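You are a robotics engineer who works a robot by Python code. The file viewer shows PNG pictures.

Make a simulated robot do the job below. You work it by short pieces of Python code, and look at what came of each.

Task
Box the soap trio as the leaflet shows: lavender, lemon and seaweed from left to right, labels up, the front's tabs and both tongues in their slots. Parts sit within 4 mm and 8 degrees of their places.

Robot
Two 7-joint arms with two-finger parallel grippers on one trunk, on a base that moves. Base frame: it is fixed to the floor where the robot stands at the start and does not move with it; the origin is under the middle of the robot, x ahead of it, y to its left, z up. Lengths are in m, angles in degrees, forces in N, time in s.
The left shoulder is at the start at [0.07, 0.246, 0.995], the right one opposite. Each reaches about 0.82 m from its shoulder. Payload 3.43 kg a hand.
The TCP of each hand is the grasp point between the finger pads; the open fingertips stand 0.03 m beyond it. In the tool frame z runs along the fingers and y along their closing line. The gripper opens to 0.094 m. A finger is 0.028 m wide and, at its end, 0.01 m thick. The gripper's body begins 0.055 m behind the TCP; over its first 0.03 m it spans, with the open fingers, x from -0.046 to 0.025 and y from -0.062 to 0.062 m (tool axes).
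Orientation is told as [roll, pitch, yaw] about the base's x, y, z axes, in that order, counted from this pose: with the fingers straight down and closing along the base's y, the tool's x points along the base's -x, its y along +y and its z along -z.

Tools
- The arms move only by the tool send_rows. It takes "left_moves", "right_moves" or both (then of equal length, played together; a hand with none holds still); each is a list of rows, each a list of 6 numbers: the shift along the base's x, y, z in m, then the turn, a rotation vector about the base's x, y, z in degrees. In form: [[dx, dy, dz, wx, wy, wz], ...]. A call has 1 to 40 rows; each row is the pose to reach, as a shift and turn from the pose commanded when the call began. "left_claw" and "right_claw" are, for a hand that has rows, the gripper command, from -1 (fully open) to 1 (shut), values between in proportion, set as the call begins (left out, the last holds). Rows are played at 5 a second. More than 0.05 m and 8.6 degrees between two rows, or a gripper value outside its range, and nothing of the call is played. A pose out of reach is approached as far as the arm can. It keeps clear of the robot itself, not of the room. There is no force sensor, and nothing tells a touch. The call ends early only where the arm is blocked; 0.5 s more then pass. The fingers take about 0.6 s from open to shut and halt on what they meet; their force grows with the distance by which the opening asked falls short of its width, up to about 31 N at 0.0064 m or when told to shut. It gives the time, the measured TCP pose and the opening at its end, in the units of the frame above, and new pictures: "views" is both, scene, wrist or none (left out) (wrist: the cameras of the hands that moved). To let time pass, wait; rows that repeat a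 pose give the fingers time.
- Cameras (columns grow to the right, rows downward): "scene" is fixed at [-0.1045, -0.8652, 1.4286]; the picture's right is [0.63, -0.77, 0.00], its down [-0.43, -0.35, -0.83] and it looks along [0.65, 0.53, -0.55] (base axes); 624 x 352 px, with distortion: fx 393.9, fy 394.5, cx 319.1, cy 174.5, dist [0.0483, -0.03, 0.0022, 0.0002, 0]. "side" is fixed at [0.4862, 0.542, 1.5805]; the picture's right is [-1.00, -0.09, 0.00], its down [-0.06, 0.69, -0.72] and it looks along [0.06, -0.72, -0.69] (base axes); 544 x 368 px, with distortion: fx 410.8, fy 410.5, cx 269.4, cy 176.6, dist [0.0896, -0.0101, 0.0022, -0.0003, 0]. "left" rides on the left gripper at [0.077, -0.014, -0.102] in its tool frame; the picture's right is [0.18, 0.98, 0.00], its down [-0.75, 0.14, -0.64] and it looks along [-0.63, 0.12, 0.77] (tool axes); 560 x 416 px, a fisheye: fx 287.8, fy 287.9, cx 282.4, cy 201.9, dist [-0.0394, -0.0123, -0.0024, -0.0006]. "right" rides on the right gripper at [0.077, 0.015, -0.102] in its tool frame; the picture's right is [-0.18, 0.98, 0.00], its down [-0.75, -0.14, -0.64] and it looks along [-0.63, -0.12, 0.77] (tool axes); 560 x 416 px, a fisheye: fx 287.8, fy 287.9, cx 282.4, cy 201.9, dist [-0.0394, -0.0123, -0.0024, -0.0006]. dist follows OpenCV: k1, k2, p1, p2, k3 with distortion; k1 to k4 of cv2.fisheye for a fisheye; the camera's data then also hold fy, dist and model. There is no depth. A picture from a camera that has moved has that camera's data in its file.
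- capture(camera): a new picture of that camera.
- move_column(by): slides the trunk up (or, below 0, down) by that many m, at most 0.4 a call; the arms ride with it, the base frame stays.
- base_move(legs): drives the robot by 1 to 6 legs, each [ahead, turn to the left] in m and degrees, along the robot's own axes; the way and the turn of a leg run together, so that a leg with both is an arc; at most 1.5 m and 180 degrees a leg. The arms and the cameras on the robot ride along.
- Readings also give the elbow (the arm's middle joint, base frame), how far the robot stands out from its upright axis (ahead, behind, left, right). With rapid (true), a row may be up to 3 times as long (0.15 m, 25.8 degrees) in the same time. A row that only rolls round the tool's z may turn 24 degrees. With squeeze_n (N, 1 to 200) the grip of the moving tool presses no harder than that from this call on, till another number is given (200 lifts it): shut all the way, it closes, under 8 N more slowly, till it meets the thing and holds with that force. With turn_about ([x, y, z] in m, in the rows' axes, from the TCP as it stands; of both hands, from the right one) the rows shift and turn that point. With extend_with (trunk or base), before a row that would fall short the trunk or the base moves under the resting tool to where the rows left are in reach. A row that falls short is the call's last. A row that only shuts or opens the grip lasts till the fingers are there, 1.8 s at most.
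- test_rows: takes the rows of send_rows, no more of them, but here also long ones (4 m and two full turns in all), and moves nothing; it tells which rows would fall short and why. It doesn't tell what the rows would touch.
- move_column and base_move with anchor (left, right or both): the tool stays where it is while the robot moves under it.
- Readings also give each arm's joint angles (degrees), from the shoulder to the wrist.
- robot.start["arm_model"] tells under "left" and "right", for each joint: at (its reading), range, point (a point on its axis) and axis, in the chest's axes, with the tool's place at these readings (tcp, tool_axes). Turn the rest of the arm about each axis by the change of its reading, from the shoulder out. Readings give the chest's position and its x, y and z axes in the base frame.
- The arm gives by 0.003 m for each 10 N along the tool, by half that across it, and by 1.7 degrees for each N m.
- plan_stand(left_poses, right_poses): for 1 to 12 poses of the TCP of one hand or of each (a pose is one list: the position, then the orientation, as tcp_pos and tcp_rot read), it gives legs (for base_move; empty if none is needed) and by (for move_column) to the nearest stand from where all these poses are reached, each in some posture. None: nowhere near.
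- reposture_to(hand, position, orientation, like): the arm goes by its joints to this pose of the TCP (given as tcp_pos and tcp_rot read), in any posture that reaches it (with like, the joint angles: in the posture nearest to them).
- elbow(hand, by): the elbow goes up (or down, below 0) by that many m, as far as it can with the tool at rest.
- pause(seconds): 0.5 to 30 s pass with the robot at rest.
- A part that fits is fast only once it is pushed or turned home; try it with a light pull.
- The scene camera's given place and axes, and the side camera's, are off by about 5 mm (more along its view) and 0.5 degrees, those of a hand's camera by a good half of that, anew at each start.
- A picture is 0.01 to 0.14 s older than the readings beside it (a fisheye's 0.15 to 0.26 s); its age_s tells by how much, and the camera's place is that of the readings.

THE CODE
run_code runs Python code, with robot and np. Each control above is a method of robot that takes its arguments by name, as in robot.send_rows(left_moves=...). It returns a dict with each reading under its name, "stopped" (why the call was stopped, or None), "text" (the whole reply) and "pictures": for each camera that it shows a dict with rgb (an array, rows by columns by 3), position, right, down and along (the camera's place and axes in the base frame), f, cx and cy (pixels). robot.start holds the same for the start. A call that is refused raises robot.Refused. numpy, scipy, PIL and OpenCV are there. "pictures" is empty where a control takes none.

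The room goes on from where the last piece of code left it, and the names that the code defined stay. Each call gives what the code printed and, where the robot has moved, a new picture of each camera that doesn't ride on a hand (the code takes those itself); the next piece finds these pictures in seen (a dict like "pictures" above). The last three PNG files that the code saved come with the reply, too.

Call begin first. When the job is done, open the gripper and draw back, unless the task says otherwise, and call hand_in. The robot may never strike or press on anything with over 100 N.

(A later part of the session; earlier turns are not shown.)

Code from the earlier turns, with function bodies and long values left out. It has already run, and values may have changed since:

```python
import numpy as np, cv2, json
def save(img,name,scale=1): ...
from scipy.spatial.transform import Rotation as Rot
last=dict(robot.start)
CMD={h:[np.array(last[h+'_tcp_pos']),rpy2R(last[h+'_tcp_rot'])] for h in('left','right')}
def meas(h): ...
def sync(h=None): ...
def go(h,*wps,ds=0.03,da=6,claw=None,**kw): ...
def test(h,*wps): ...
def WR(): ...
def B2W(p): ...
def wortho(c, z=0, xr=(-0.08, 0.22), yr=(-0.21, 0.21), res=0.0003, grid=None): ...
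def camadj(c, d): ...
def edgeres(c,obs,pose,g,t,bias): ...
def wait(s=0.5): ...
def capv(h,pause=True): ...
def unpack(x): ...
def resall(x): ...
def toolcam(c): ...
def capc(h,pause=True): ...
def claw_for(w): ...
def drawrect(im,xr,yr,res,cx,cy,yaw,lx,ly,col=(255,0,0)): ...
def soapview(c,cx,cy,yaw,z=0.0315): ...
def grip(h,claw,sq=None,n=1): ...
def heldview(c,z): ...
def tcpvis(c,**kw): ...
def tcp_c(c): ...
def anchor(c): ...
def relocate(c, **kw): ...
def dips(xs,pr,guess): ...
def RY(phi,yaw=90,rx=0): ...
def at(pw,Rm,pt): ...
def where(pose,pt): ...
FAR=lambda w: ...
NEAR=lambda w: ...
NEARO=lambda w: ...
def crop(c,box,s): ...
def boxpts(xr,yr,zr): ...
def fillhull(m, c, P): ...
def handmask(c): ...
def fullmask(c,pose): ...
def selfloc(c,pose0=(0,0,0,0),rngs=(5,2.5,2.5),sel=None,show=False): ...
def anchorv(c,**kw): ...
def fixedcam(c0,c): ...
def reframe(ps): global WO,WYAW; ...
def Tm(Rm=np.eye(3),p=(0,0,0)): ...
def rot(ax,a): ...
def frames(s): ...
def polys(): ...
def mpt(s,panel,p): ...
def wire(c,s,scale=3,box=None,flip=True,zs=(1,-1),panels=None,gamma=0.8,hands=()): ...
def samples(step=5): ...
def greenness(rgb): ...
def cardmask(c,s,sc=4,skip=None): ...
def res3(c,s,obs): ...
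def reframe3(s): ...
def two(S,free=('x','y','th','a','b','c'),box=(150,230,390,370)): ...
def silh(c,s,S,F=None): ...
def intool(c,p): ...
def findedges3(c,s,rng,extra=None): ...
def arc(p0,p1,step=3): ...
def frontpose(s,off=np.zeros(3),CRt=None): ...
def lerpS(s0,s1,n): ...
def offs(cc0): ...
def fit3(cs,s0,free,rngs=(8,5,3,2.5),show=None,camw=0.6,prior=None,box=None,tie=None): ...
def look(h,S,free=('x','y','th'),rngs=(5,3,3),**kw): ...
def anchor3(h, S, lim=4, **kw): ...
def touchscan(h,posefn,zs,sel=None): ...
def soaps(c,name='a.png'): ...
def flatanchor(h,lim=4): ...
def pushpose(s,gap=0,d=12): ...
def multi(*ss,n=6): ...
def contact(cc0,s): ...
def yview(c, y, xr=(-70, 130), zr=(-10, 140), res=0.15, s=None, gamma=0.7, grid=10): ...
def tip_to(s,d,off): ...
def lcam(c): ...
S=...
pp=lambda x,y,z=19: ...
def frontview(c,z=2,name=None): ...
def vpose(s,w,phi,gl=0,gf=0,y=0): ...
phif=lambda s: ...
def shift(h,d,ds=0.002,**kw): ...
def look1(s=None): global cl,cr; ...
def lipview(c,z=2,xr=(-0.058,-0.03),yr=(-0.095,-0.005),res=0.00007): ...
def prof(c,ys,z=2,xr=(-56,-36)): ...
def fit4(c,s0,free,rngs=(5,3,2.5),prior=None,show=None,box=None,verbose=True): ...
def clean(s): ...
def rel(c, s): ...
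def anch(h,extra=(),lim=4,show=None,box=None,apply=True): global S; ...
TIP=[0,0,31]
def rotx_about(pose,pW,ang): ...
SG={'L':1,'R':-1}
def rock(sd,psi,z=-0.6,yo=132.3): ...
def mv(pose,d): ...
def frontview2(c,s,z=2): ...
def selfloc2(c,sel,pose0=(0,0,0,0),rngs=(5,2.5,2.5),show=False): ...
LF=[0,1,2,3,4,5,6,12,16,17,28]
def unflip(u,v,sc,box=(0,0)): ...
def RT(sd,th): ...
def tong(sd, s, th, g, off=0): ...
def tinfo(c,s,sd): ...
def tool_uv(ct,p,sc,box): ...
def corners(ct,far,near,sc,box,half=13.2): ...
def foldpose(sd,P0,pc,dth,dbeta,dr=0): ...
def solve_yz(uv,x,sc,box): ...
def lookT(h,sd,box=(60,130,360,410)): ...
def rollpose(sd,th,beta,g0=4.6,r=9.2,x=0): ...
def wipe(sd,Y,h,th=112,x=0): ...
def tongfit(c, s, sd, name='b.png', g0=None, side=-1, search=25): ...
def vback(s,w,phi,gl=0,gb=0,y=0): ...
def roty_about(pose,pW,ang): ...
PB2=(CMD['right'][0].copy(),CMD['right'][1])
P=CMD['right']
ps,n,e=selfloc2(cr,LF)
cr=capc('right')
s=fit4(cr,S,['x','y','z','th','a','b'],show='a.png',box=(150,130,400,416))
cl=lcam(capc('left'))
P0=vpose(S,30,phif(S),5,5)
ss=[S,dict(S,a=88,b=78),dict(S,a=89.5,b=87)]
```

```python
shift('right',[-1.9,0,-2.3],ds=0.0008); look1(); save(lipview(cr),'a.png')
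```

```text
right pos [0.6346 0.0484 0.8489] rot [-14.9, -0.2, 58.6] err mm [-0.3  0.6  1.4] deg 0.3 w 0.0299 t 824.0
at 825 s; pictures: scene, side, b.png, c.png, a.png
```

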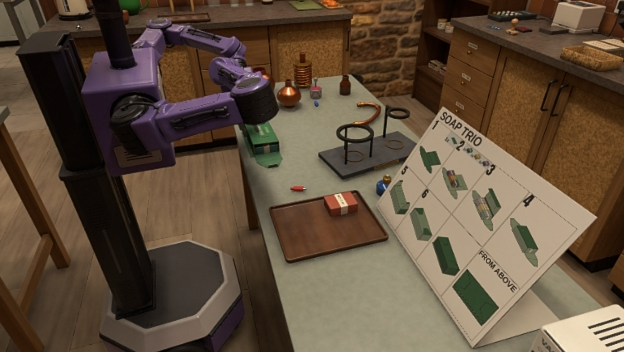

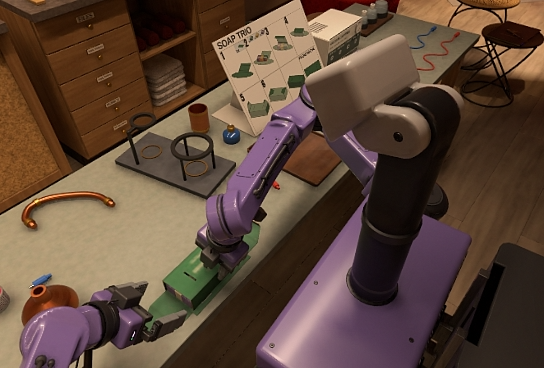

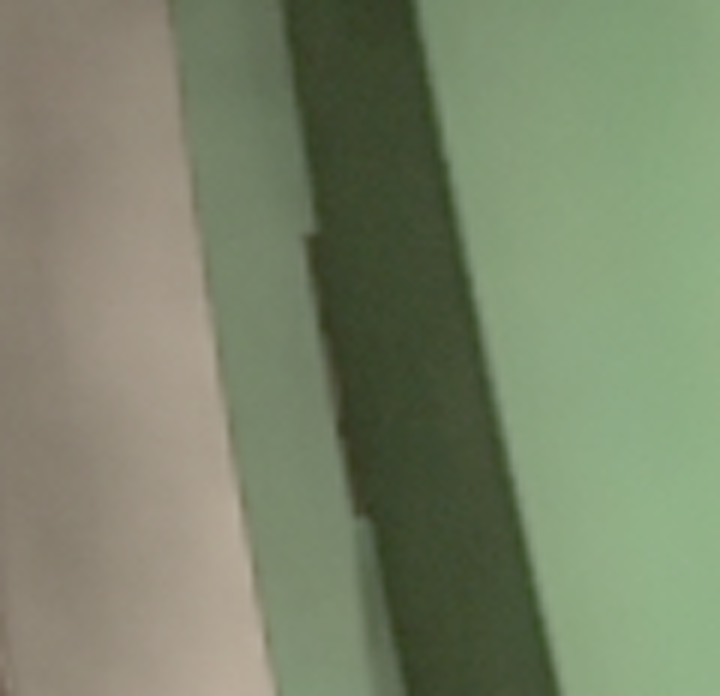

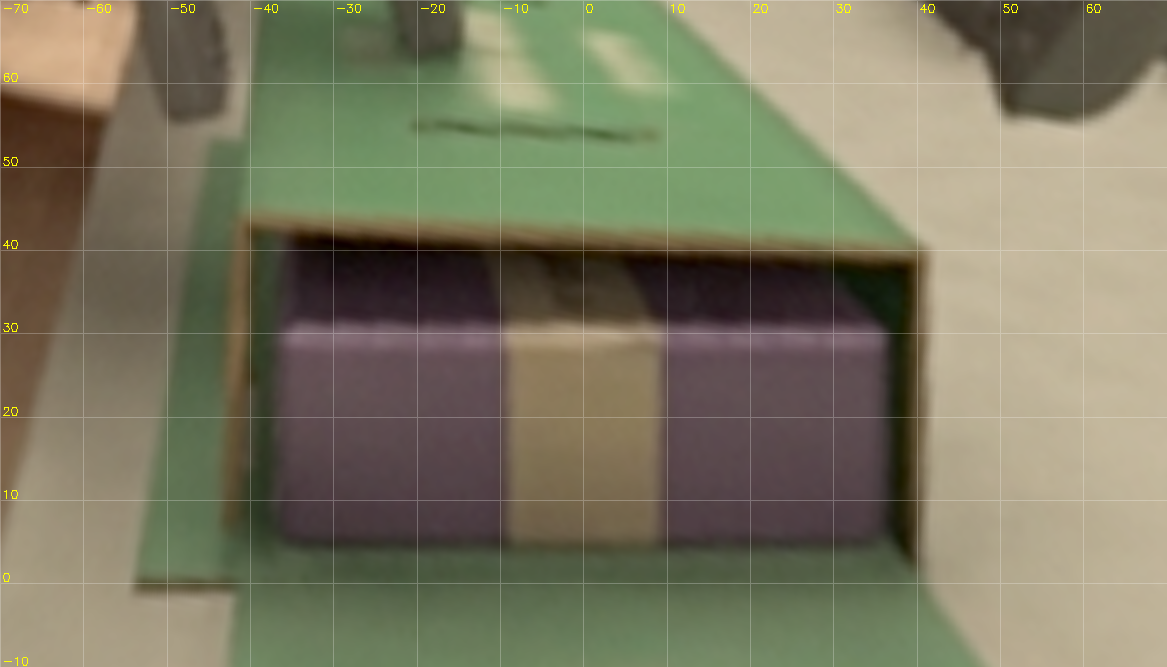

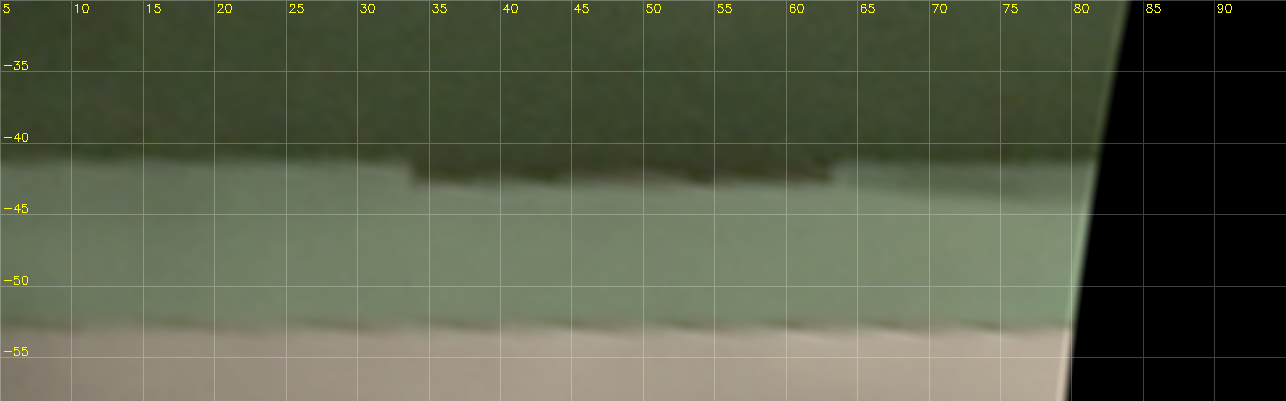

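```python
shift('right',[-0.7,0,-0.8],ds=0.0006); shift('right',[-0.1,0,-1.5],ds=0.0008); shift('right',[0,0,-2.2],ds=0.0008)
look1(); i1=yview(cl,86.74,(-70,70),(-10,60),0.12); l1=lipview(cr)
shift('right',[0,0,8],ds=0.0015); shift('right',[-5,0,20],ds=0.006); wait(2)
cl=lcam(capc('left')); i2=yview(cl,86.74,(-70,70),(-10,60),0.12); cr=capc('right')
save(np.vstack([i1,i2]),'c.png'); save(np.vstack([l1,lipview(cr)]),'a.png')
```

```text
right pos [0.6347 0.0488 0.8472] rot [-14.9, -0.2, 58.6] err mm [0.4 0.6 0.5] deg 0.3 w 0.0299 t 825.8
right pos [0.6344 0.0486 0.8458] rot [-15.0, -0.2, 58.6] err mm [0.2 0.4 0.6] deg 0.3 w 0.0299 t 826.5
right pos [0.6337 0.0491 0.8457] rot [-15.0, -0.2, 58.6] err mm [-0.5  0.9  2.7] deg 0.3 w 0.0301 t 827.1
right pos [0.6345 0.0494 0.85  ] rot [-14.9, -0.2, 58.5] err mm [ 0.3  1.2 -1. ] deg 0.2 w 0.03 t 829.5
right pos [0.6317 0.0522 0.8722] rot [-14.9, -0.2, 58.5] err mm [1.8 1.4 1.2] deg 0.2 w 0.03 t 830.7
at 834 s; pictures: scene, side, b.png, c.png, a.png
```

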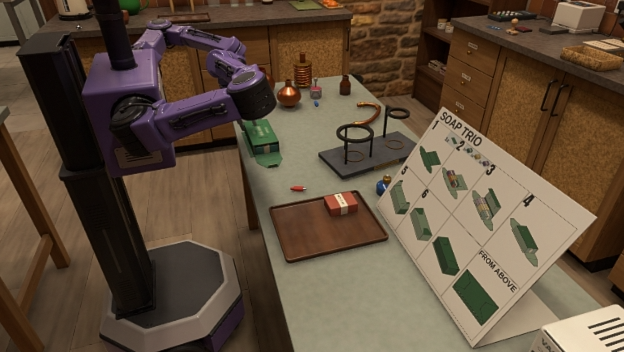

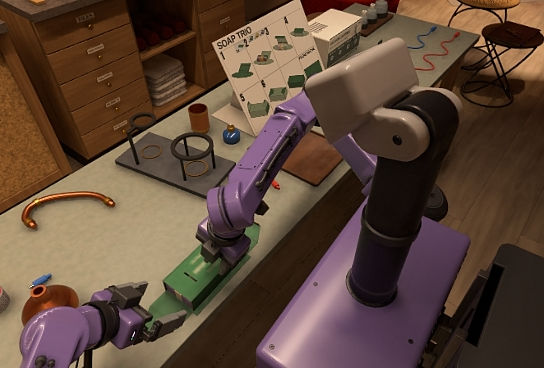

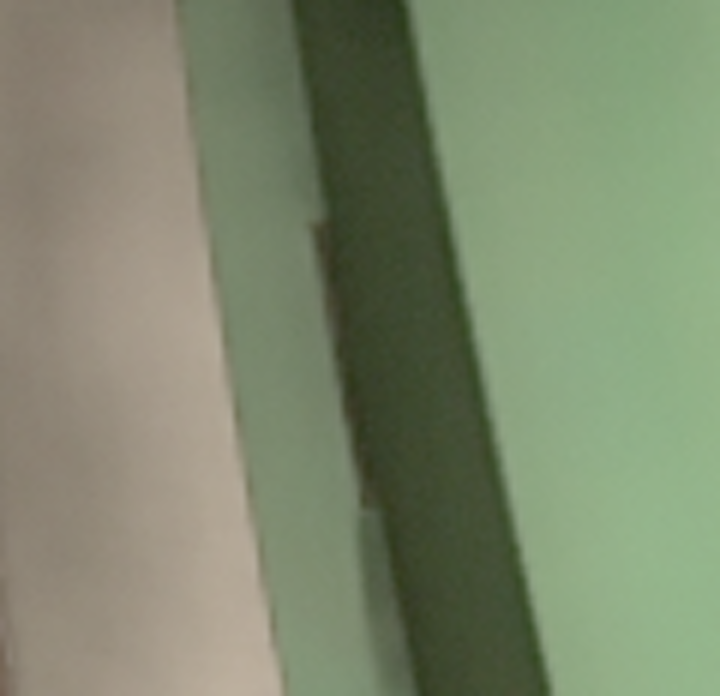

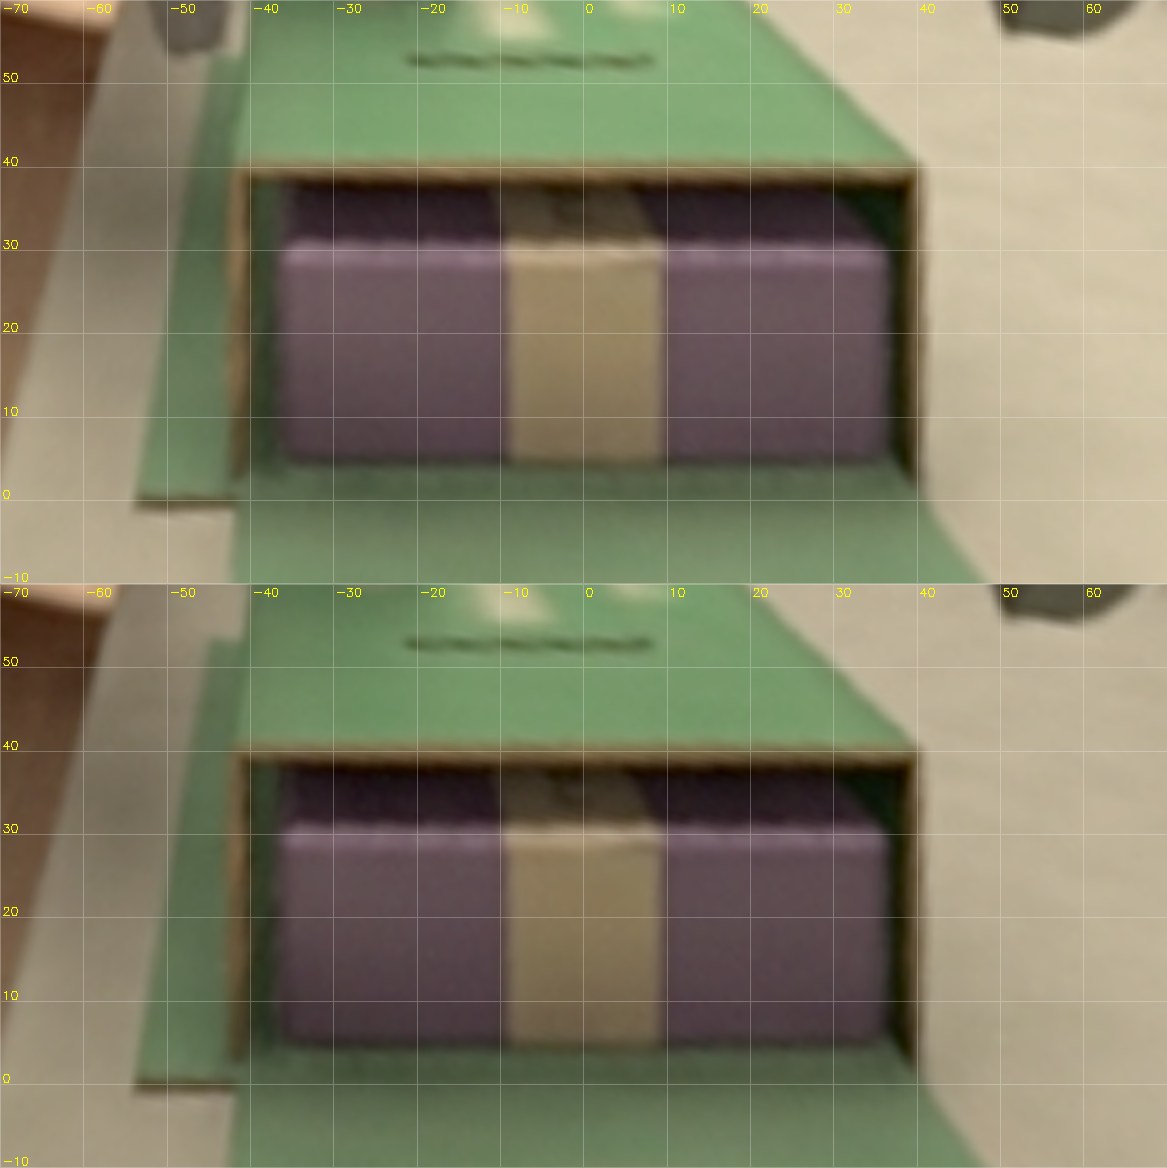

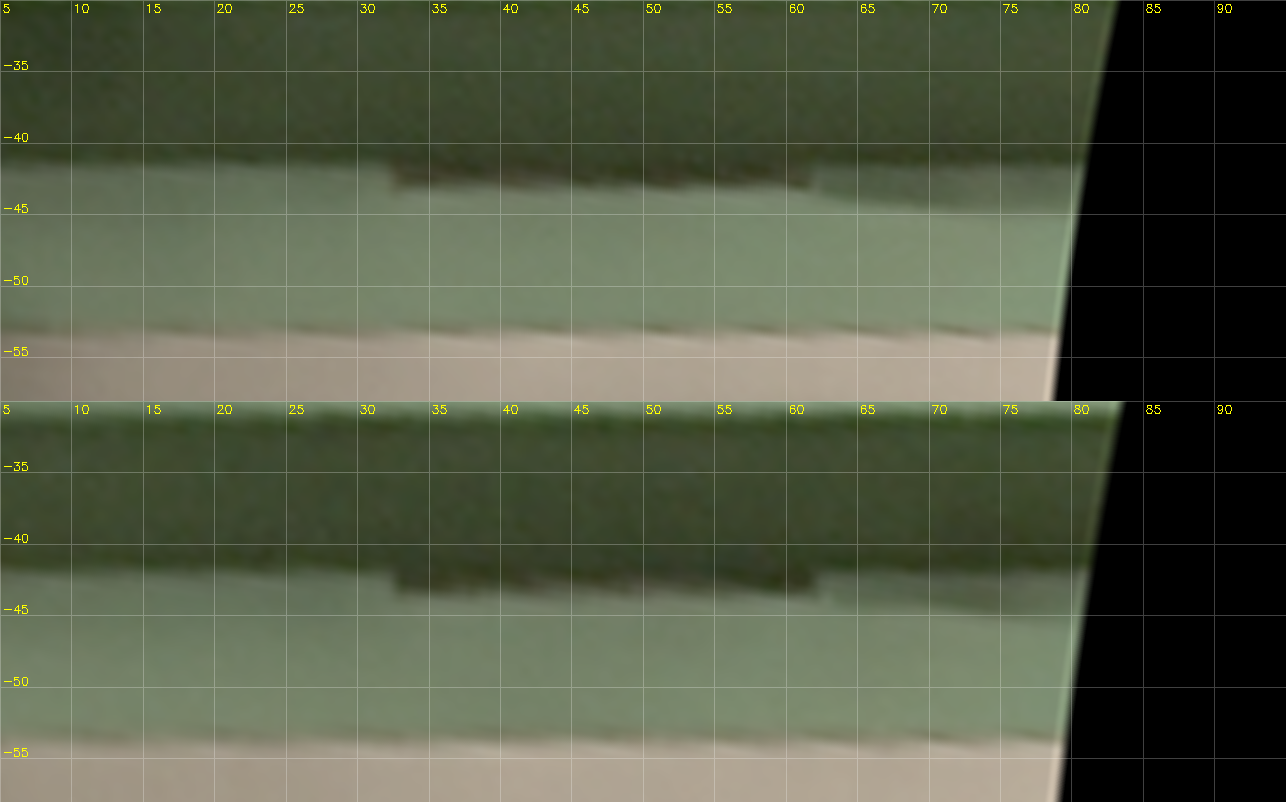

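```python
S.update(a=90.3,b=89.7,c=90,x=0,y=0,z=0,th=0)
hold=lambda z,y=-38: at([-25,y,z],RY(0,yaw=90,rx=18),[13,0,31])
go('right',hold(62),claw=1,ds=0.015,da=5)
go('right',hold(45),ds=0.006)
cr,s=anch('right',apply=False)
go('right',hold(39.6),ds=0.0015)
sync('left'); RL=RY(0,yaw=-90)
test('left',at([0,135,85],RL,TIP),at([0,118,0],RL,TIP),rock('L',30))
go('left',at([0,135,85],RL,TIP),claw=claw_for(0.092),da=5)
go('left',at([0,120,15],RL,TIP),ds=0.012)
cl,s=anch('left',extra=['L1'],show='a.png',box=(120,130,440,400),apply=False)
```

```text
right pos [0.6275 0.0123 0.8738] rot [-0.5, -18.0, 58.7] err mm [ 0.5  1.  -0.8] deg 0.5 w 0.0 t 835.4
right pos [0.6259 0.0121 0.8578] rot [-0.1, -18.2, 58.6] err mm [-1.1  0.8  0.2] deg 0.3 w 0.0 t 836.4
{'x': (0.6, 0.0), 'y': (2.3, 0.1), 'z': (0.4, 0.1), 'th': (-0.3, 0.0)} n 115 med 0.15
anchor shift [ 0.7 -1.9  0.4] read-cmd [-1.6  0.1  0.4]
right pos [0.6276 0.0133 0.8542] rot [-0.2, -18.2, 58.6] err mm [0.6 2.  2. ] deg 0.3 w 0.0 t 838.0
every row is in reach
left pos [0.7375 0.1431 0.8976] rot [-0.3, 0.1, -121.5] err mm [ 0.1 -0.2  2.5] deg 0.3 w 0.0942 t 840.4
left pos [0.7299 0.1321 0.8256] rot [-0.3, 0.1, -121.5] err mm [0.4 1.6 0.5] deg 0.3 w 0.0942 t 842.1
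{'x': (-1.7, 0.2), 'y': (1.1, 0.1), 'z': (0.4, 0.2), 'th': (-0.1, 0.1), 'L1': (0.5, 0.6)} n 63 med 0.20
anchor shift [0.58 0.48 0.37] read-cmd [-0.7  1.6  0.6]
at 843 s; pictures: scene, side, a.png
```

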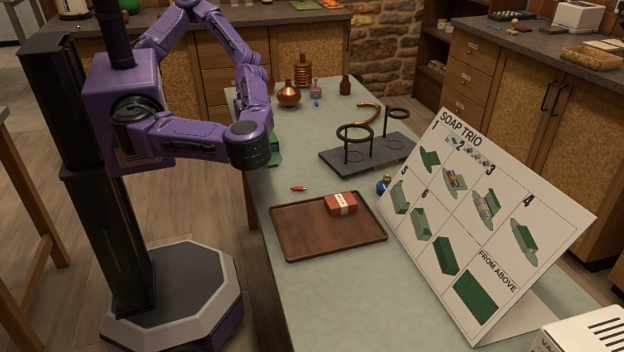

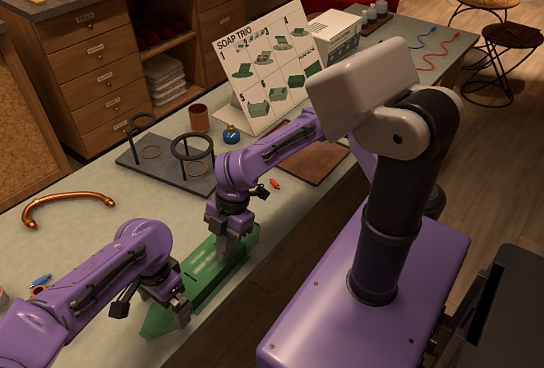

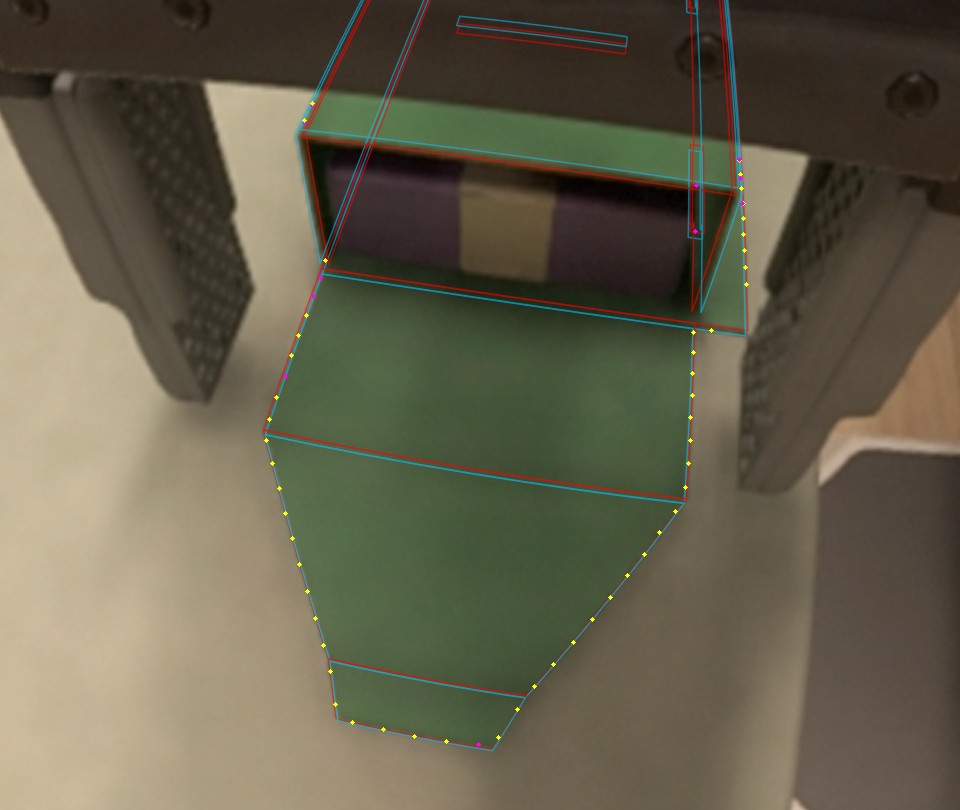

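```python
S.update(L1=0.5)
go('left',at([0,119.3,3.5],RL,TIP),ds=0.005,claw=claw_for(0.088),squeeze_n=25)
cl,s=anch('left')
go('left',at([0,119.3,-1.2],RL,TIP),ds=0.0015)
cl,s=anch('left',apply=False)
grip('left',1,14); print(last['left_width'])
def rock(sd,psi,z=-0.6,yo=133.3):
    sg=SG[sd]; Rm=RY(0,yaw=-90*sg,rx=-sg*psi)
    return at([0,sg*(yo-3.5*psi/30),z],Rm,[14,0,31])
go('left',*[rock('L',p) for p in (3,6,10,15,20,25,30)],ds=0.012,da=5)
print(last['left_width'])
S.update(L1=7)
cl,s=anch('left',extra=['L1'],apply=False,show='a.png',box=(120,130,440,400))
```

```text
left pos [0.7286 0.1314 0.8152] rot [-0.3, 0.1, -121.5] err mm [-0.6  1.5  1.6] deg 0.3 w 0.0884 t 843.5
{'x': (-2.3, 0.2), 'y': (-1.0, 0.1), 'z': (1.5, 0.2), 'th': (-0.2, 0.1)} n 54 med 0.27
anchor shift [0.61 0.12 1.78] read-cmd [-1.4  0.9  1.5]
left pos [0.7285 0.1313 0.8102] rot [0.0, 0.0, -121.6] err mm [-0.7  1.4  1.3] deg 0.0 w 0.0879 t 845.1
{'x': (-1.8, 0.2), 'y': (0.4, 0.1), 'z': (-0.1, 0.3), 'th': (-0.2, 0.1)} n 43 med 0.29
anchor shift [1.05 0.74 1.52] read-cmd [-1.1  0.9  1.3]
left pos [0.728  0.1316 0.8102] rot [0.0, 0.0, -121.5] err mm [-1.2  1.7  1.3] deg 0.1 w 0.081 t 846.4
0.081
left pos [0.7354 0.1439 0.8122] rot [-0.1, -29.5, -121.8] err mm [-1.   2.2 -0.2] deg 0.6 w 0.0811 t 848.4
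0.0811
{'x': (-2.4, 0.2), 'y': (4.2, 0.3), 'z': (0.9, 0.1), 'th': (0.2, 0.1), 'L1': (9.1, 0.2)} n 50 med 0.36
anchor shift [-0.2  -1.16  0.61] read-cmd [-2.   1.2 -0.2]
at 849 s; pictures: scene, side, a.png
```

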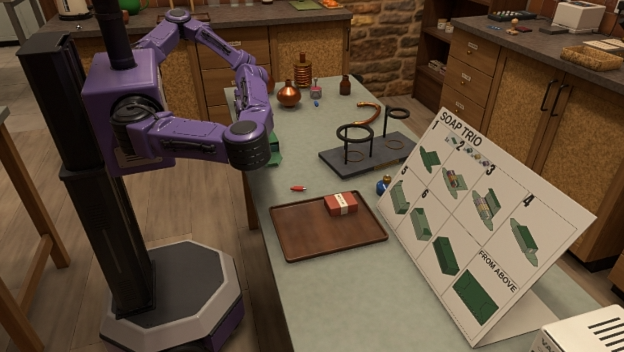

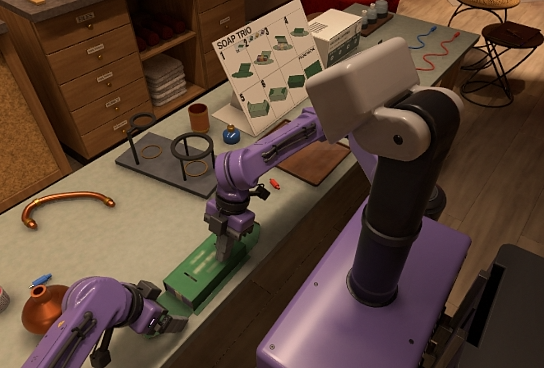

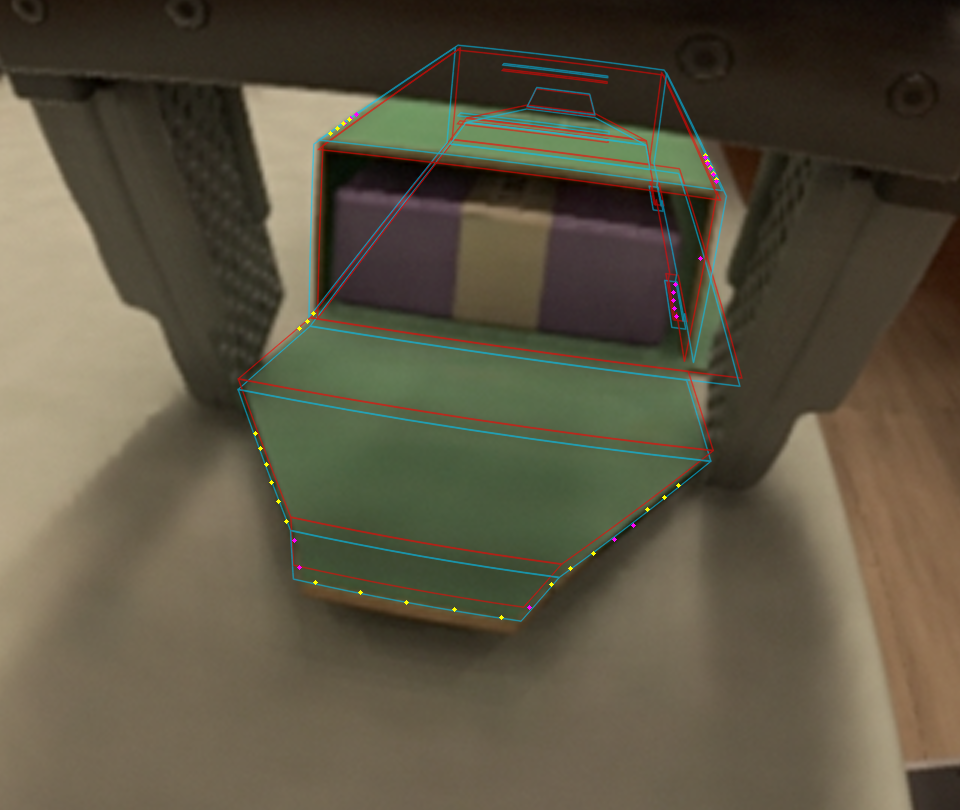

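```python
P0=(CMD['left'][0].copy(),CMD['left'][1]); H=np.array([0,90.0,0.4]); PCw=H+35*np.array([0,np.cos(np.radians(8)),np.sin(np.radians(8))])
def liftpose(f):
    P=rotx_about(P0,PCw,22*f); v=PCw-H; v2=Rot.from_euler('x',39*f,degrees=True).apply(v)*(1-0.7*f/35); return mv(P,v2-v)
print(where(liftpose(1),[-14,0,31]),where(liftpose(1),[14,0,31]))
go('left',*[liftpose(f) for f in np.linspace(0,1,11)[1:]],ds=0.012,da=5)
print(last['left_width']); S.update(L1=46,y=2,x=-2)
cl,s=anch('left',extra=['L1'],apply=False,show='a.png',box=(120,130,440,400))
```

```text
[-0.     92.6307 25.8644] [ -0.     120.3582  21.9676]
left pos [0.7249 0.124  0.8326] rot [-0.3, -7.7, -121.7] err mm [ 0.2  1.3 -1.1] deg 0.5 w 0.0811 t 851.4
0.0811
{'x': (-1.6, 0.2), 'y': (0.8, 0.4), 'z': (4.0, 0.2), 'th': (0.6, 0.1), 'L1': (38.5, 0.4)} n 42 med 0.30
anchor shift [-0.69  0.48 -4.36] read-cmd [-0.5  1.2 -1. ]
at 852 s; pictures: scene, side, a.png
```

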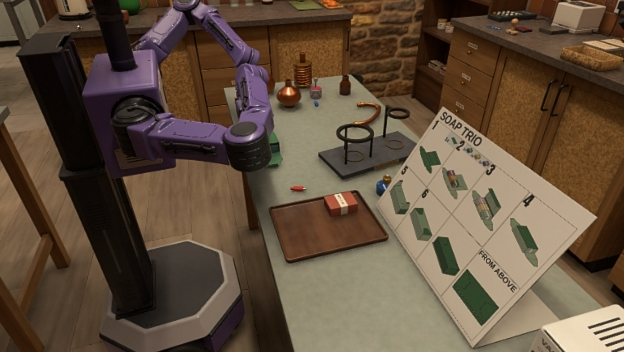

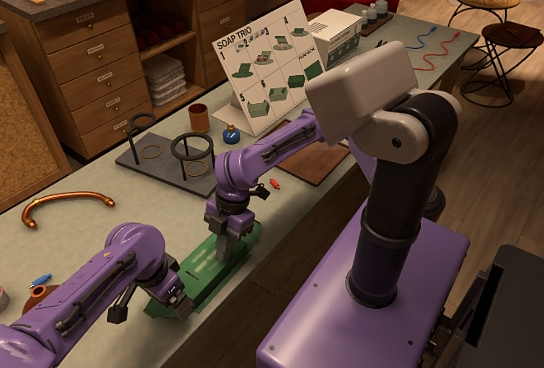

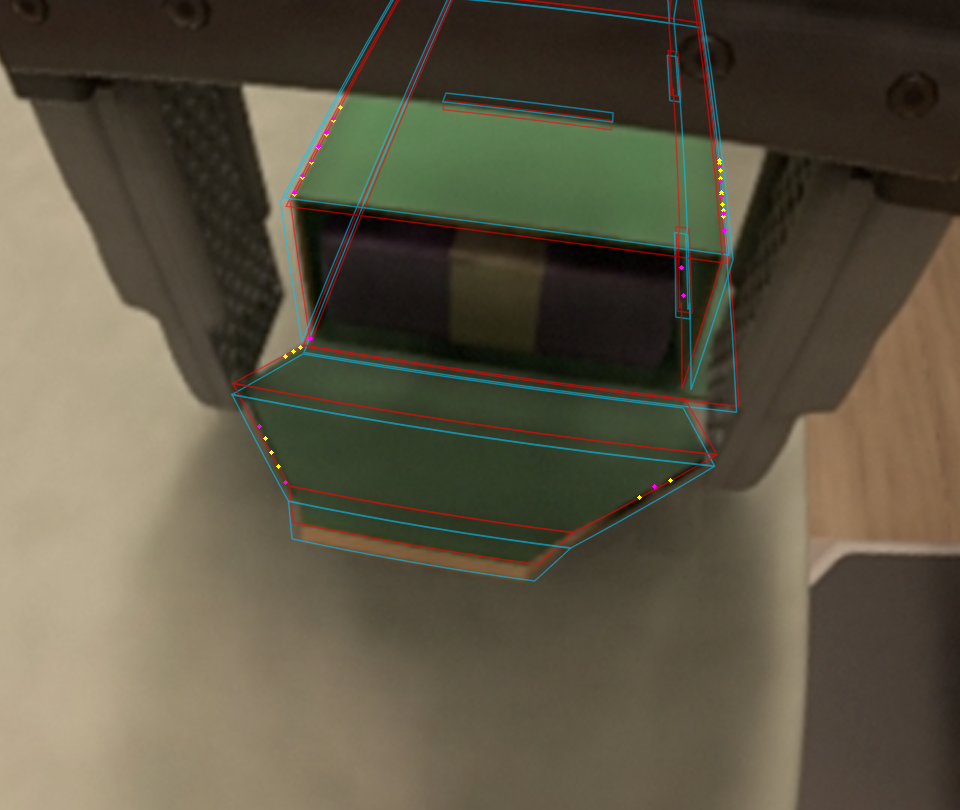

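```python
go('left',*[mv(liftpose(f),[0,0,-1.0]) for f in(0.9,0.8,0.7,0.6,0.5)],ds=0.012,da=5)
grip('left',-1,25); shift('left',[0,12,25],ds=0.008)
S.update(L1=19,x=-1.5,y=1)
cl,s=anch('left',extra=['L1'],apply=False,show='a.png',box=(120,130,440,400))
test('left',at([0,150,110],RY(0,yaw=-45),TIP),at([0,190,100],RT('L',70),TIP),tong('L',S,40,60),tong('L',S,28,6),tong('L',S,112,6))
```

```text
left pos [0.7309 0.1344 0.8224] rot [0.0, -19.0, -121.7] err mm [-0.6  0.7 -1.2] deg 0.1 w 0.0811 t 853.6
left pos [0.7294 0.1348 0.8221] rot [0.0, -19.0, -121.7] err mm [-2.1  1.1 -1.5] deg 0.1 w 0.094 t 854.1
left pos [0.7362 0.1458 0.8476] rot [0.1, -19.0, -121.7] err mm [-1.6  1.9 -1. ] deg 0.2 w 0.094 t 855.4
{'x': (-3.0, 0.1), 'y': (-2.2, 0.2), 'z': (1.5, 0.1), 'th': (0.0, 0.0), 'L1': (15.7, 0.2)} n 135 med 0.25
anchor shift [ 0.34  4.44 -1.16] read-cmd [-2.2  0.7 -1.2]
every row is in reach
at 856 s; pictures: scene, side, a.png
```

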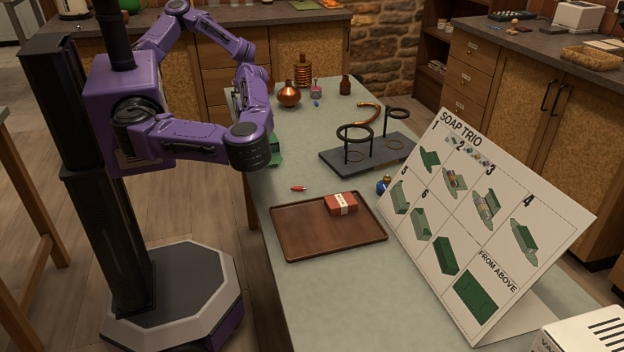

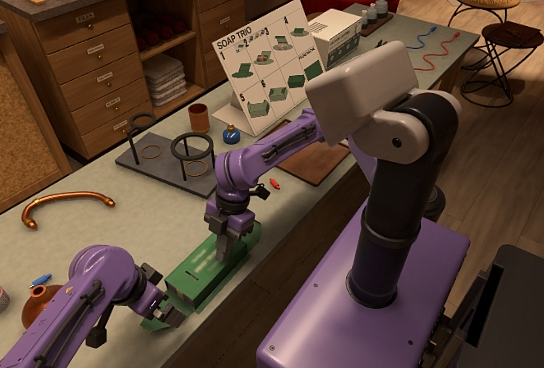

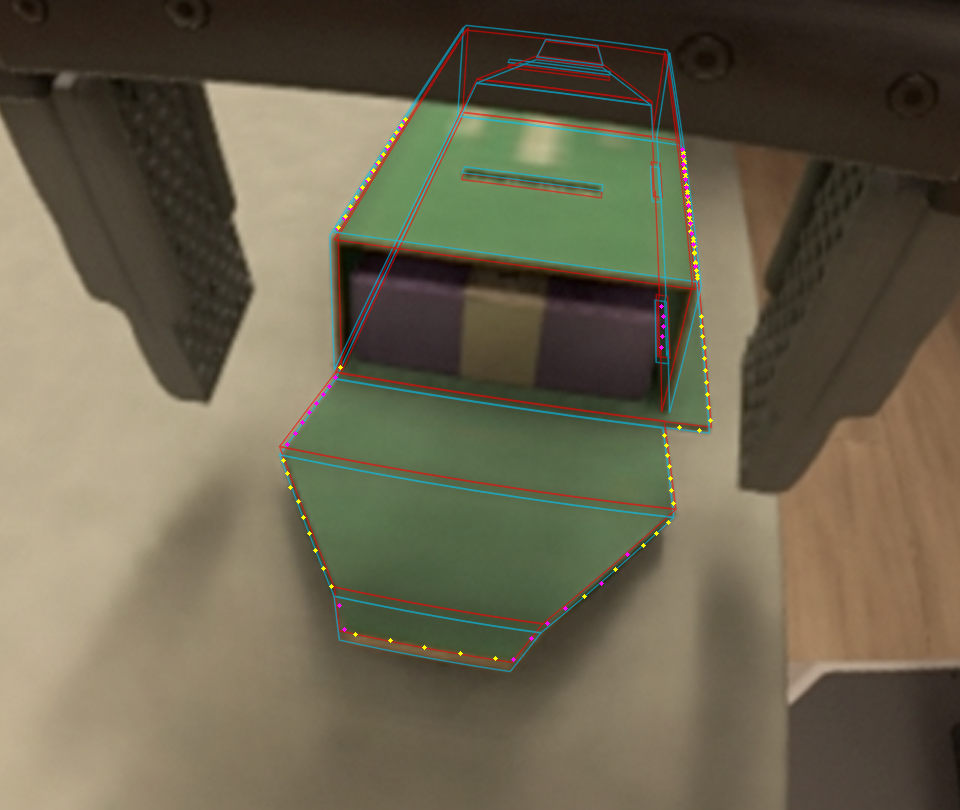

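```python
reframe([-2.5,-1.5,0]); CMD['left'][0]=meas('left')[0].copy(); S.update(x=0,y=0,L1=16)
go('left',at([0,150,110],RY(0,yaw=-60),TIP),at([0,190,130],RT('L',85),TIP),claw=claw_for(0.020))
cl=capc('left'); save(crop(cl,(0,0,560,416),2),'a.png')
save(wortho(cl,0,(-0.15,0.35),(0.1,0.7),0.0006,0.05),'b.png')
sc=robot.capture(camera='scene')['pictures']['scene']; save(sc['rgb'][40:170,200:360],'c.png',6)
```

```text
frame [0.6638 0.0283 0.7791] -31.55020161627357
left pos [0.7636 0.1922 0.9397] rot [-5.2, 0.2, -31.6] err mm [-1.1 -0.3 -0.3] deg 0.3 w 0.0195 t 859.8
at 860 s; pictures: scene, side, a.png, b.png, c.png
```

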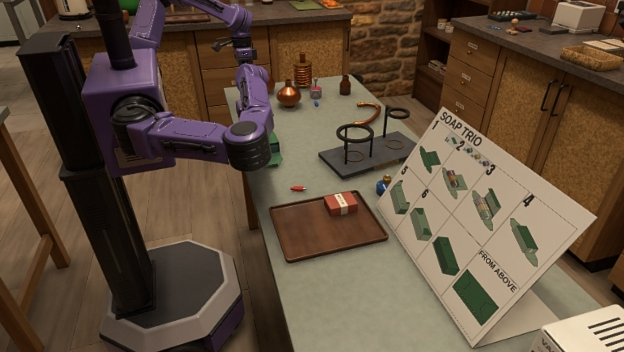

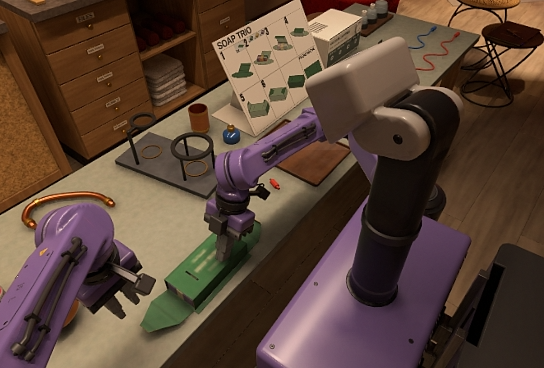

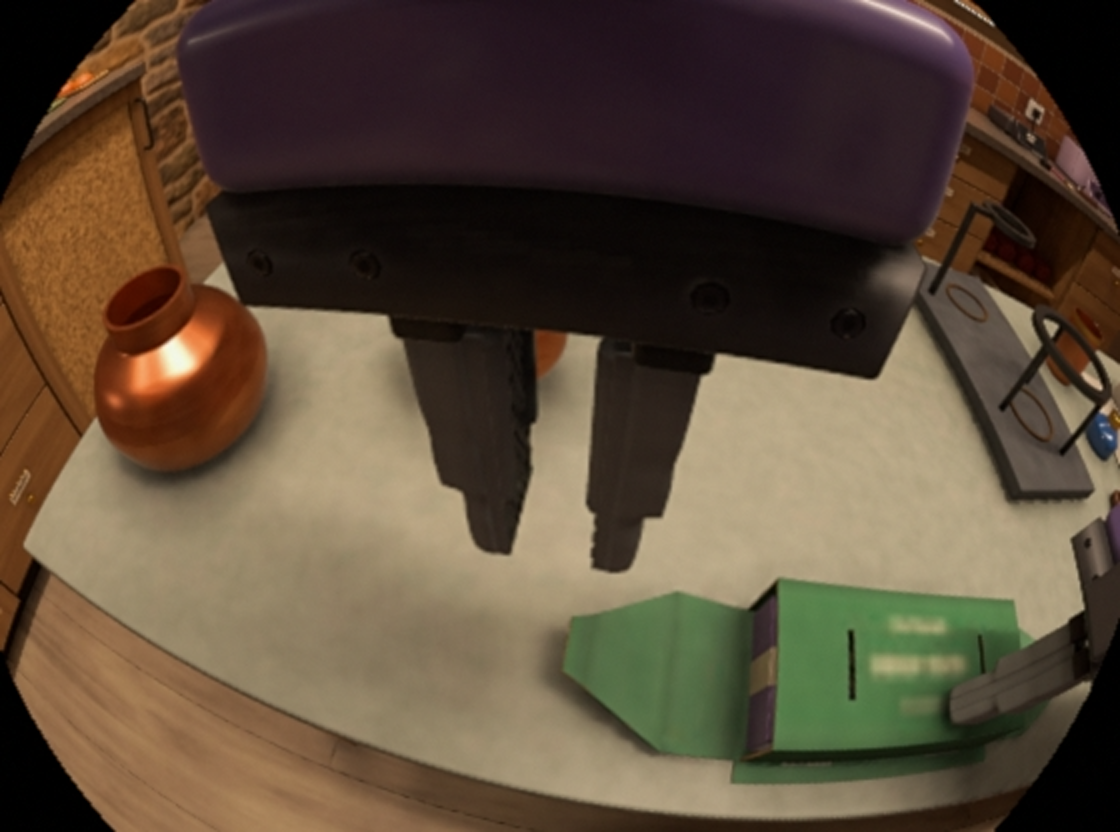

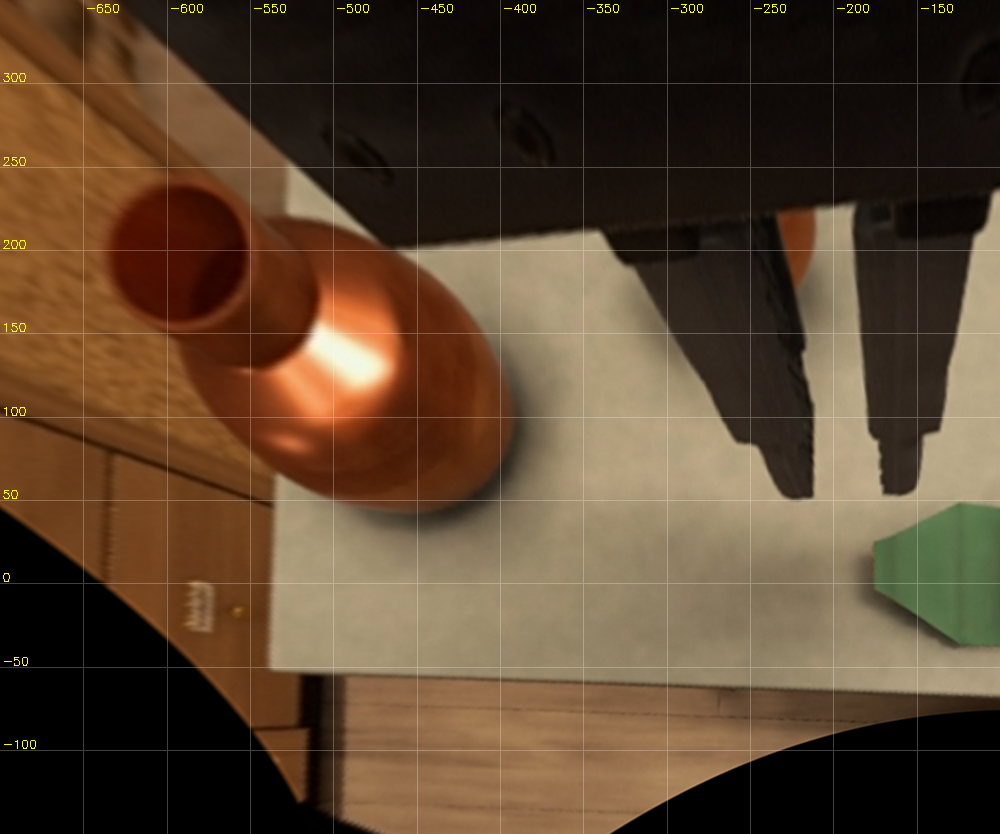

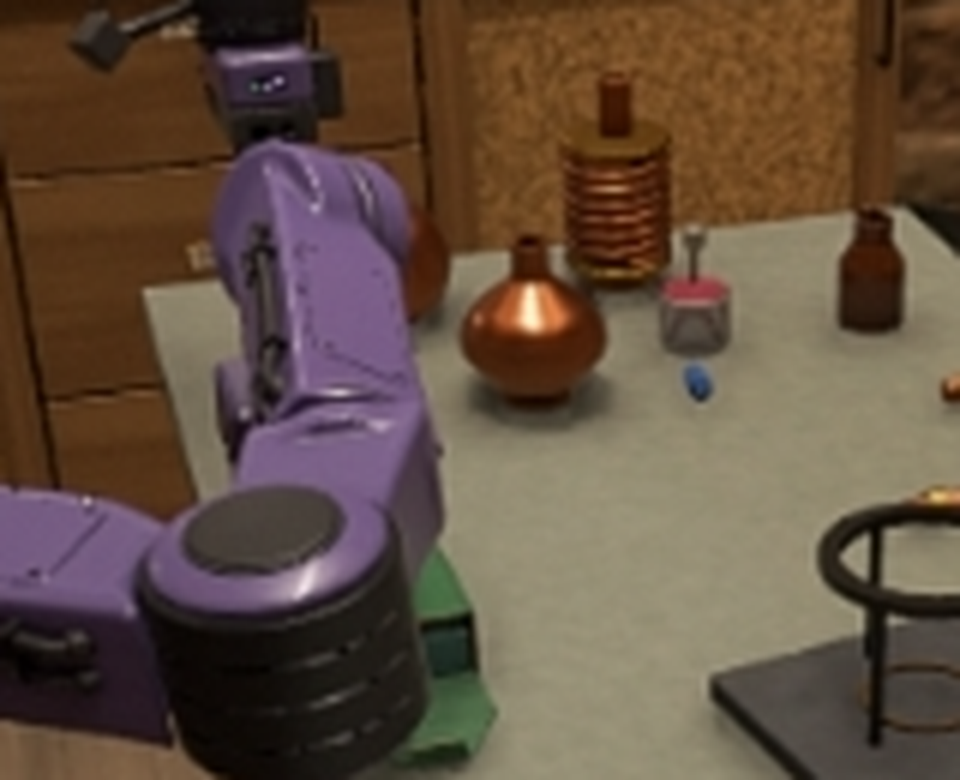

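```python
am=robot.start['arm_model']['left']; tcp=np.array(am['tcp']); js=am['joints'] if 'joints' in am else None
print(am.keys() if js is None else [round(float(np.linalg.norm(np.array(j['point'])-tcp)),3) for j in js])
go('left',tong('L',S,55,70),ds=0.02,da=5)
go('left',tong('L',S,42,30),ds=0.012,da=4)
print(B2W(last['left_elbow'])*1e3)
cl,s=anch('left',extra=['L1'],show='a.png'); tinfo(cl,s,'L')
sc=robot.capture(camera='scene')['pictures']['scene']; save(sc['rgb'][30:150,190:350],'c.png',6)
```

```text
dict_keys(['at', 'range', 'point', 'axis', 'slides', 'tcp', 'tool_axes'])
left pos [0.7833 0.2204 0.8851] rot [-35.1, 0.1, -31.9] err mm [ 1.  -0.9 -0.6] deg 0.4 w 0.0195 t 862.0
left pos [0.7769 0.2105 0.845 ] rot [-47.8, 0.0, -31.8] err mm [ 1.1 -0.   1.2] deg 0.3 w 0.0195 t 863.2
[-273.8219  537.6404  255.6872]
{'x': (1.4, 0.1), 'y': (-0.4, 0.3), 'z': (0.7, 0.1), 'th': (0.5, 0.1), 'L1': (15.1, 0.2)} n 168 med 0.35
anchor shift [-0.45  1.36 -0.89] read-cmd [ 1.4 -0.1  0.4]
Traceback (most recent call last):
  File "code146", line 6, in <module>
    cl,s=anch('left',extra=['L1'],show='a.png'); tinfo(cl,s,'L')
         ~~~~^^^^^^^^^^^^^^^^^^^^^^^^^^^^^^^^^^
  File "code90", line 7, in anch
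    if s['_e']>0.35 or s['_n']<15 or np.linalg.norm(d)>lim: raise Exception('bad anchor')
                                                            ^^^^^^^^^^^^^^^^^^^^^^^^^^^^^
Exception: bad anchor
at 864 s; pictures: scene, side, a.png
```

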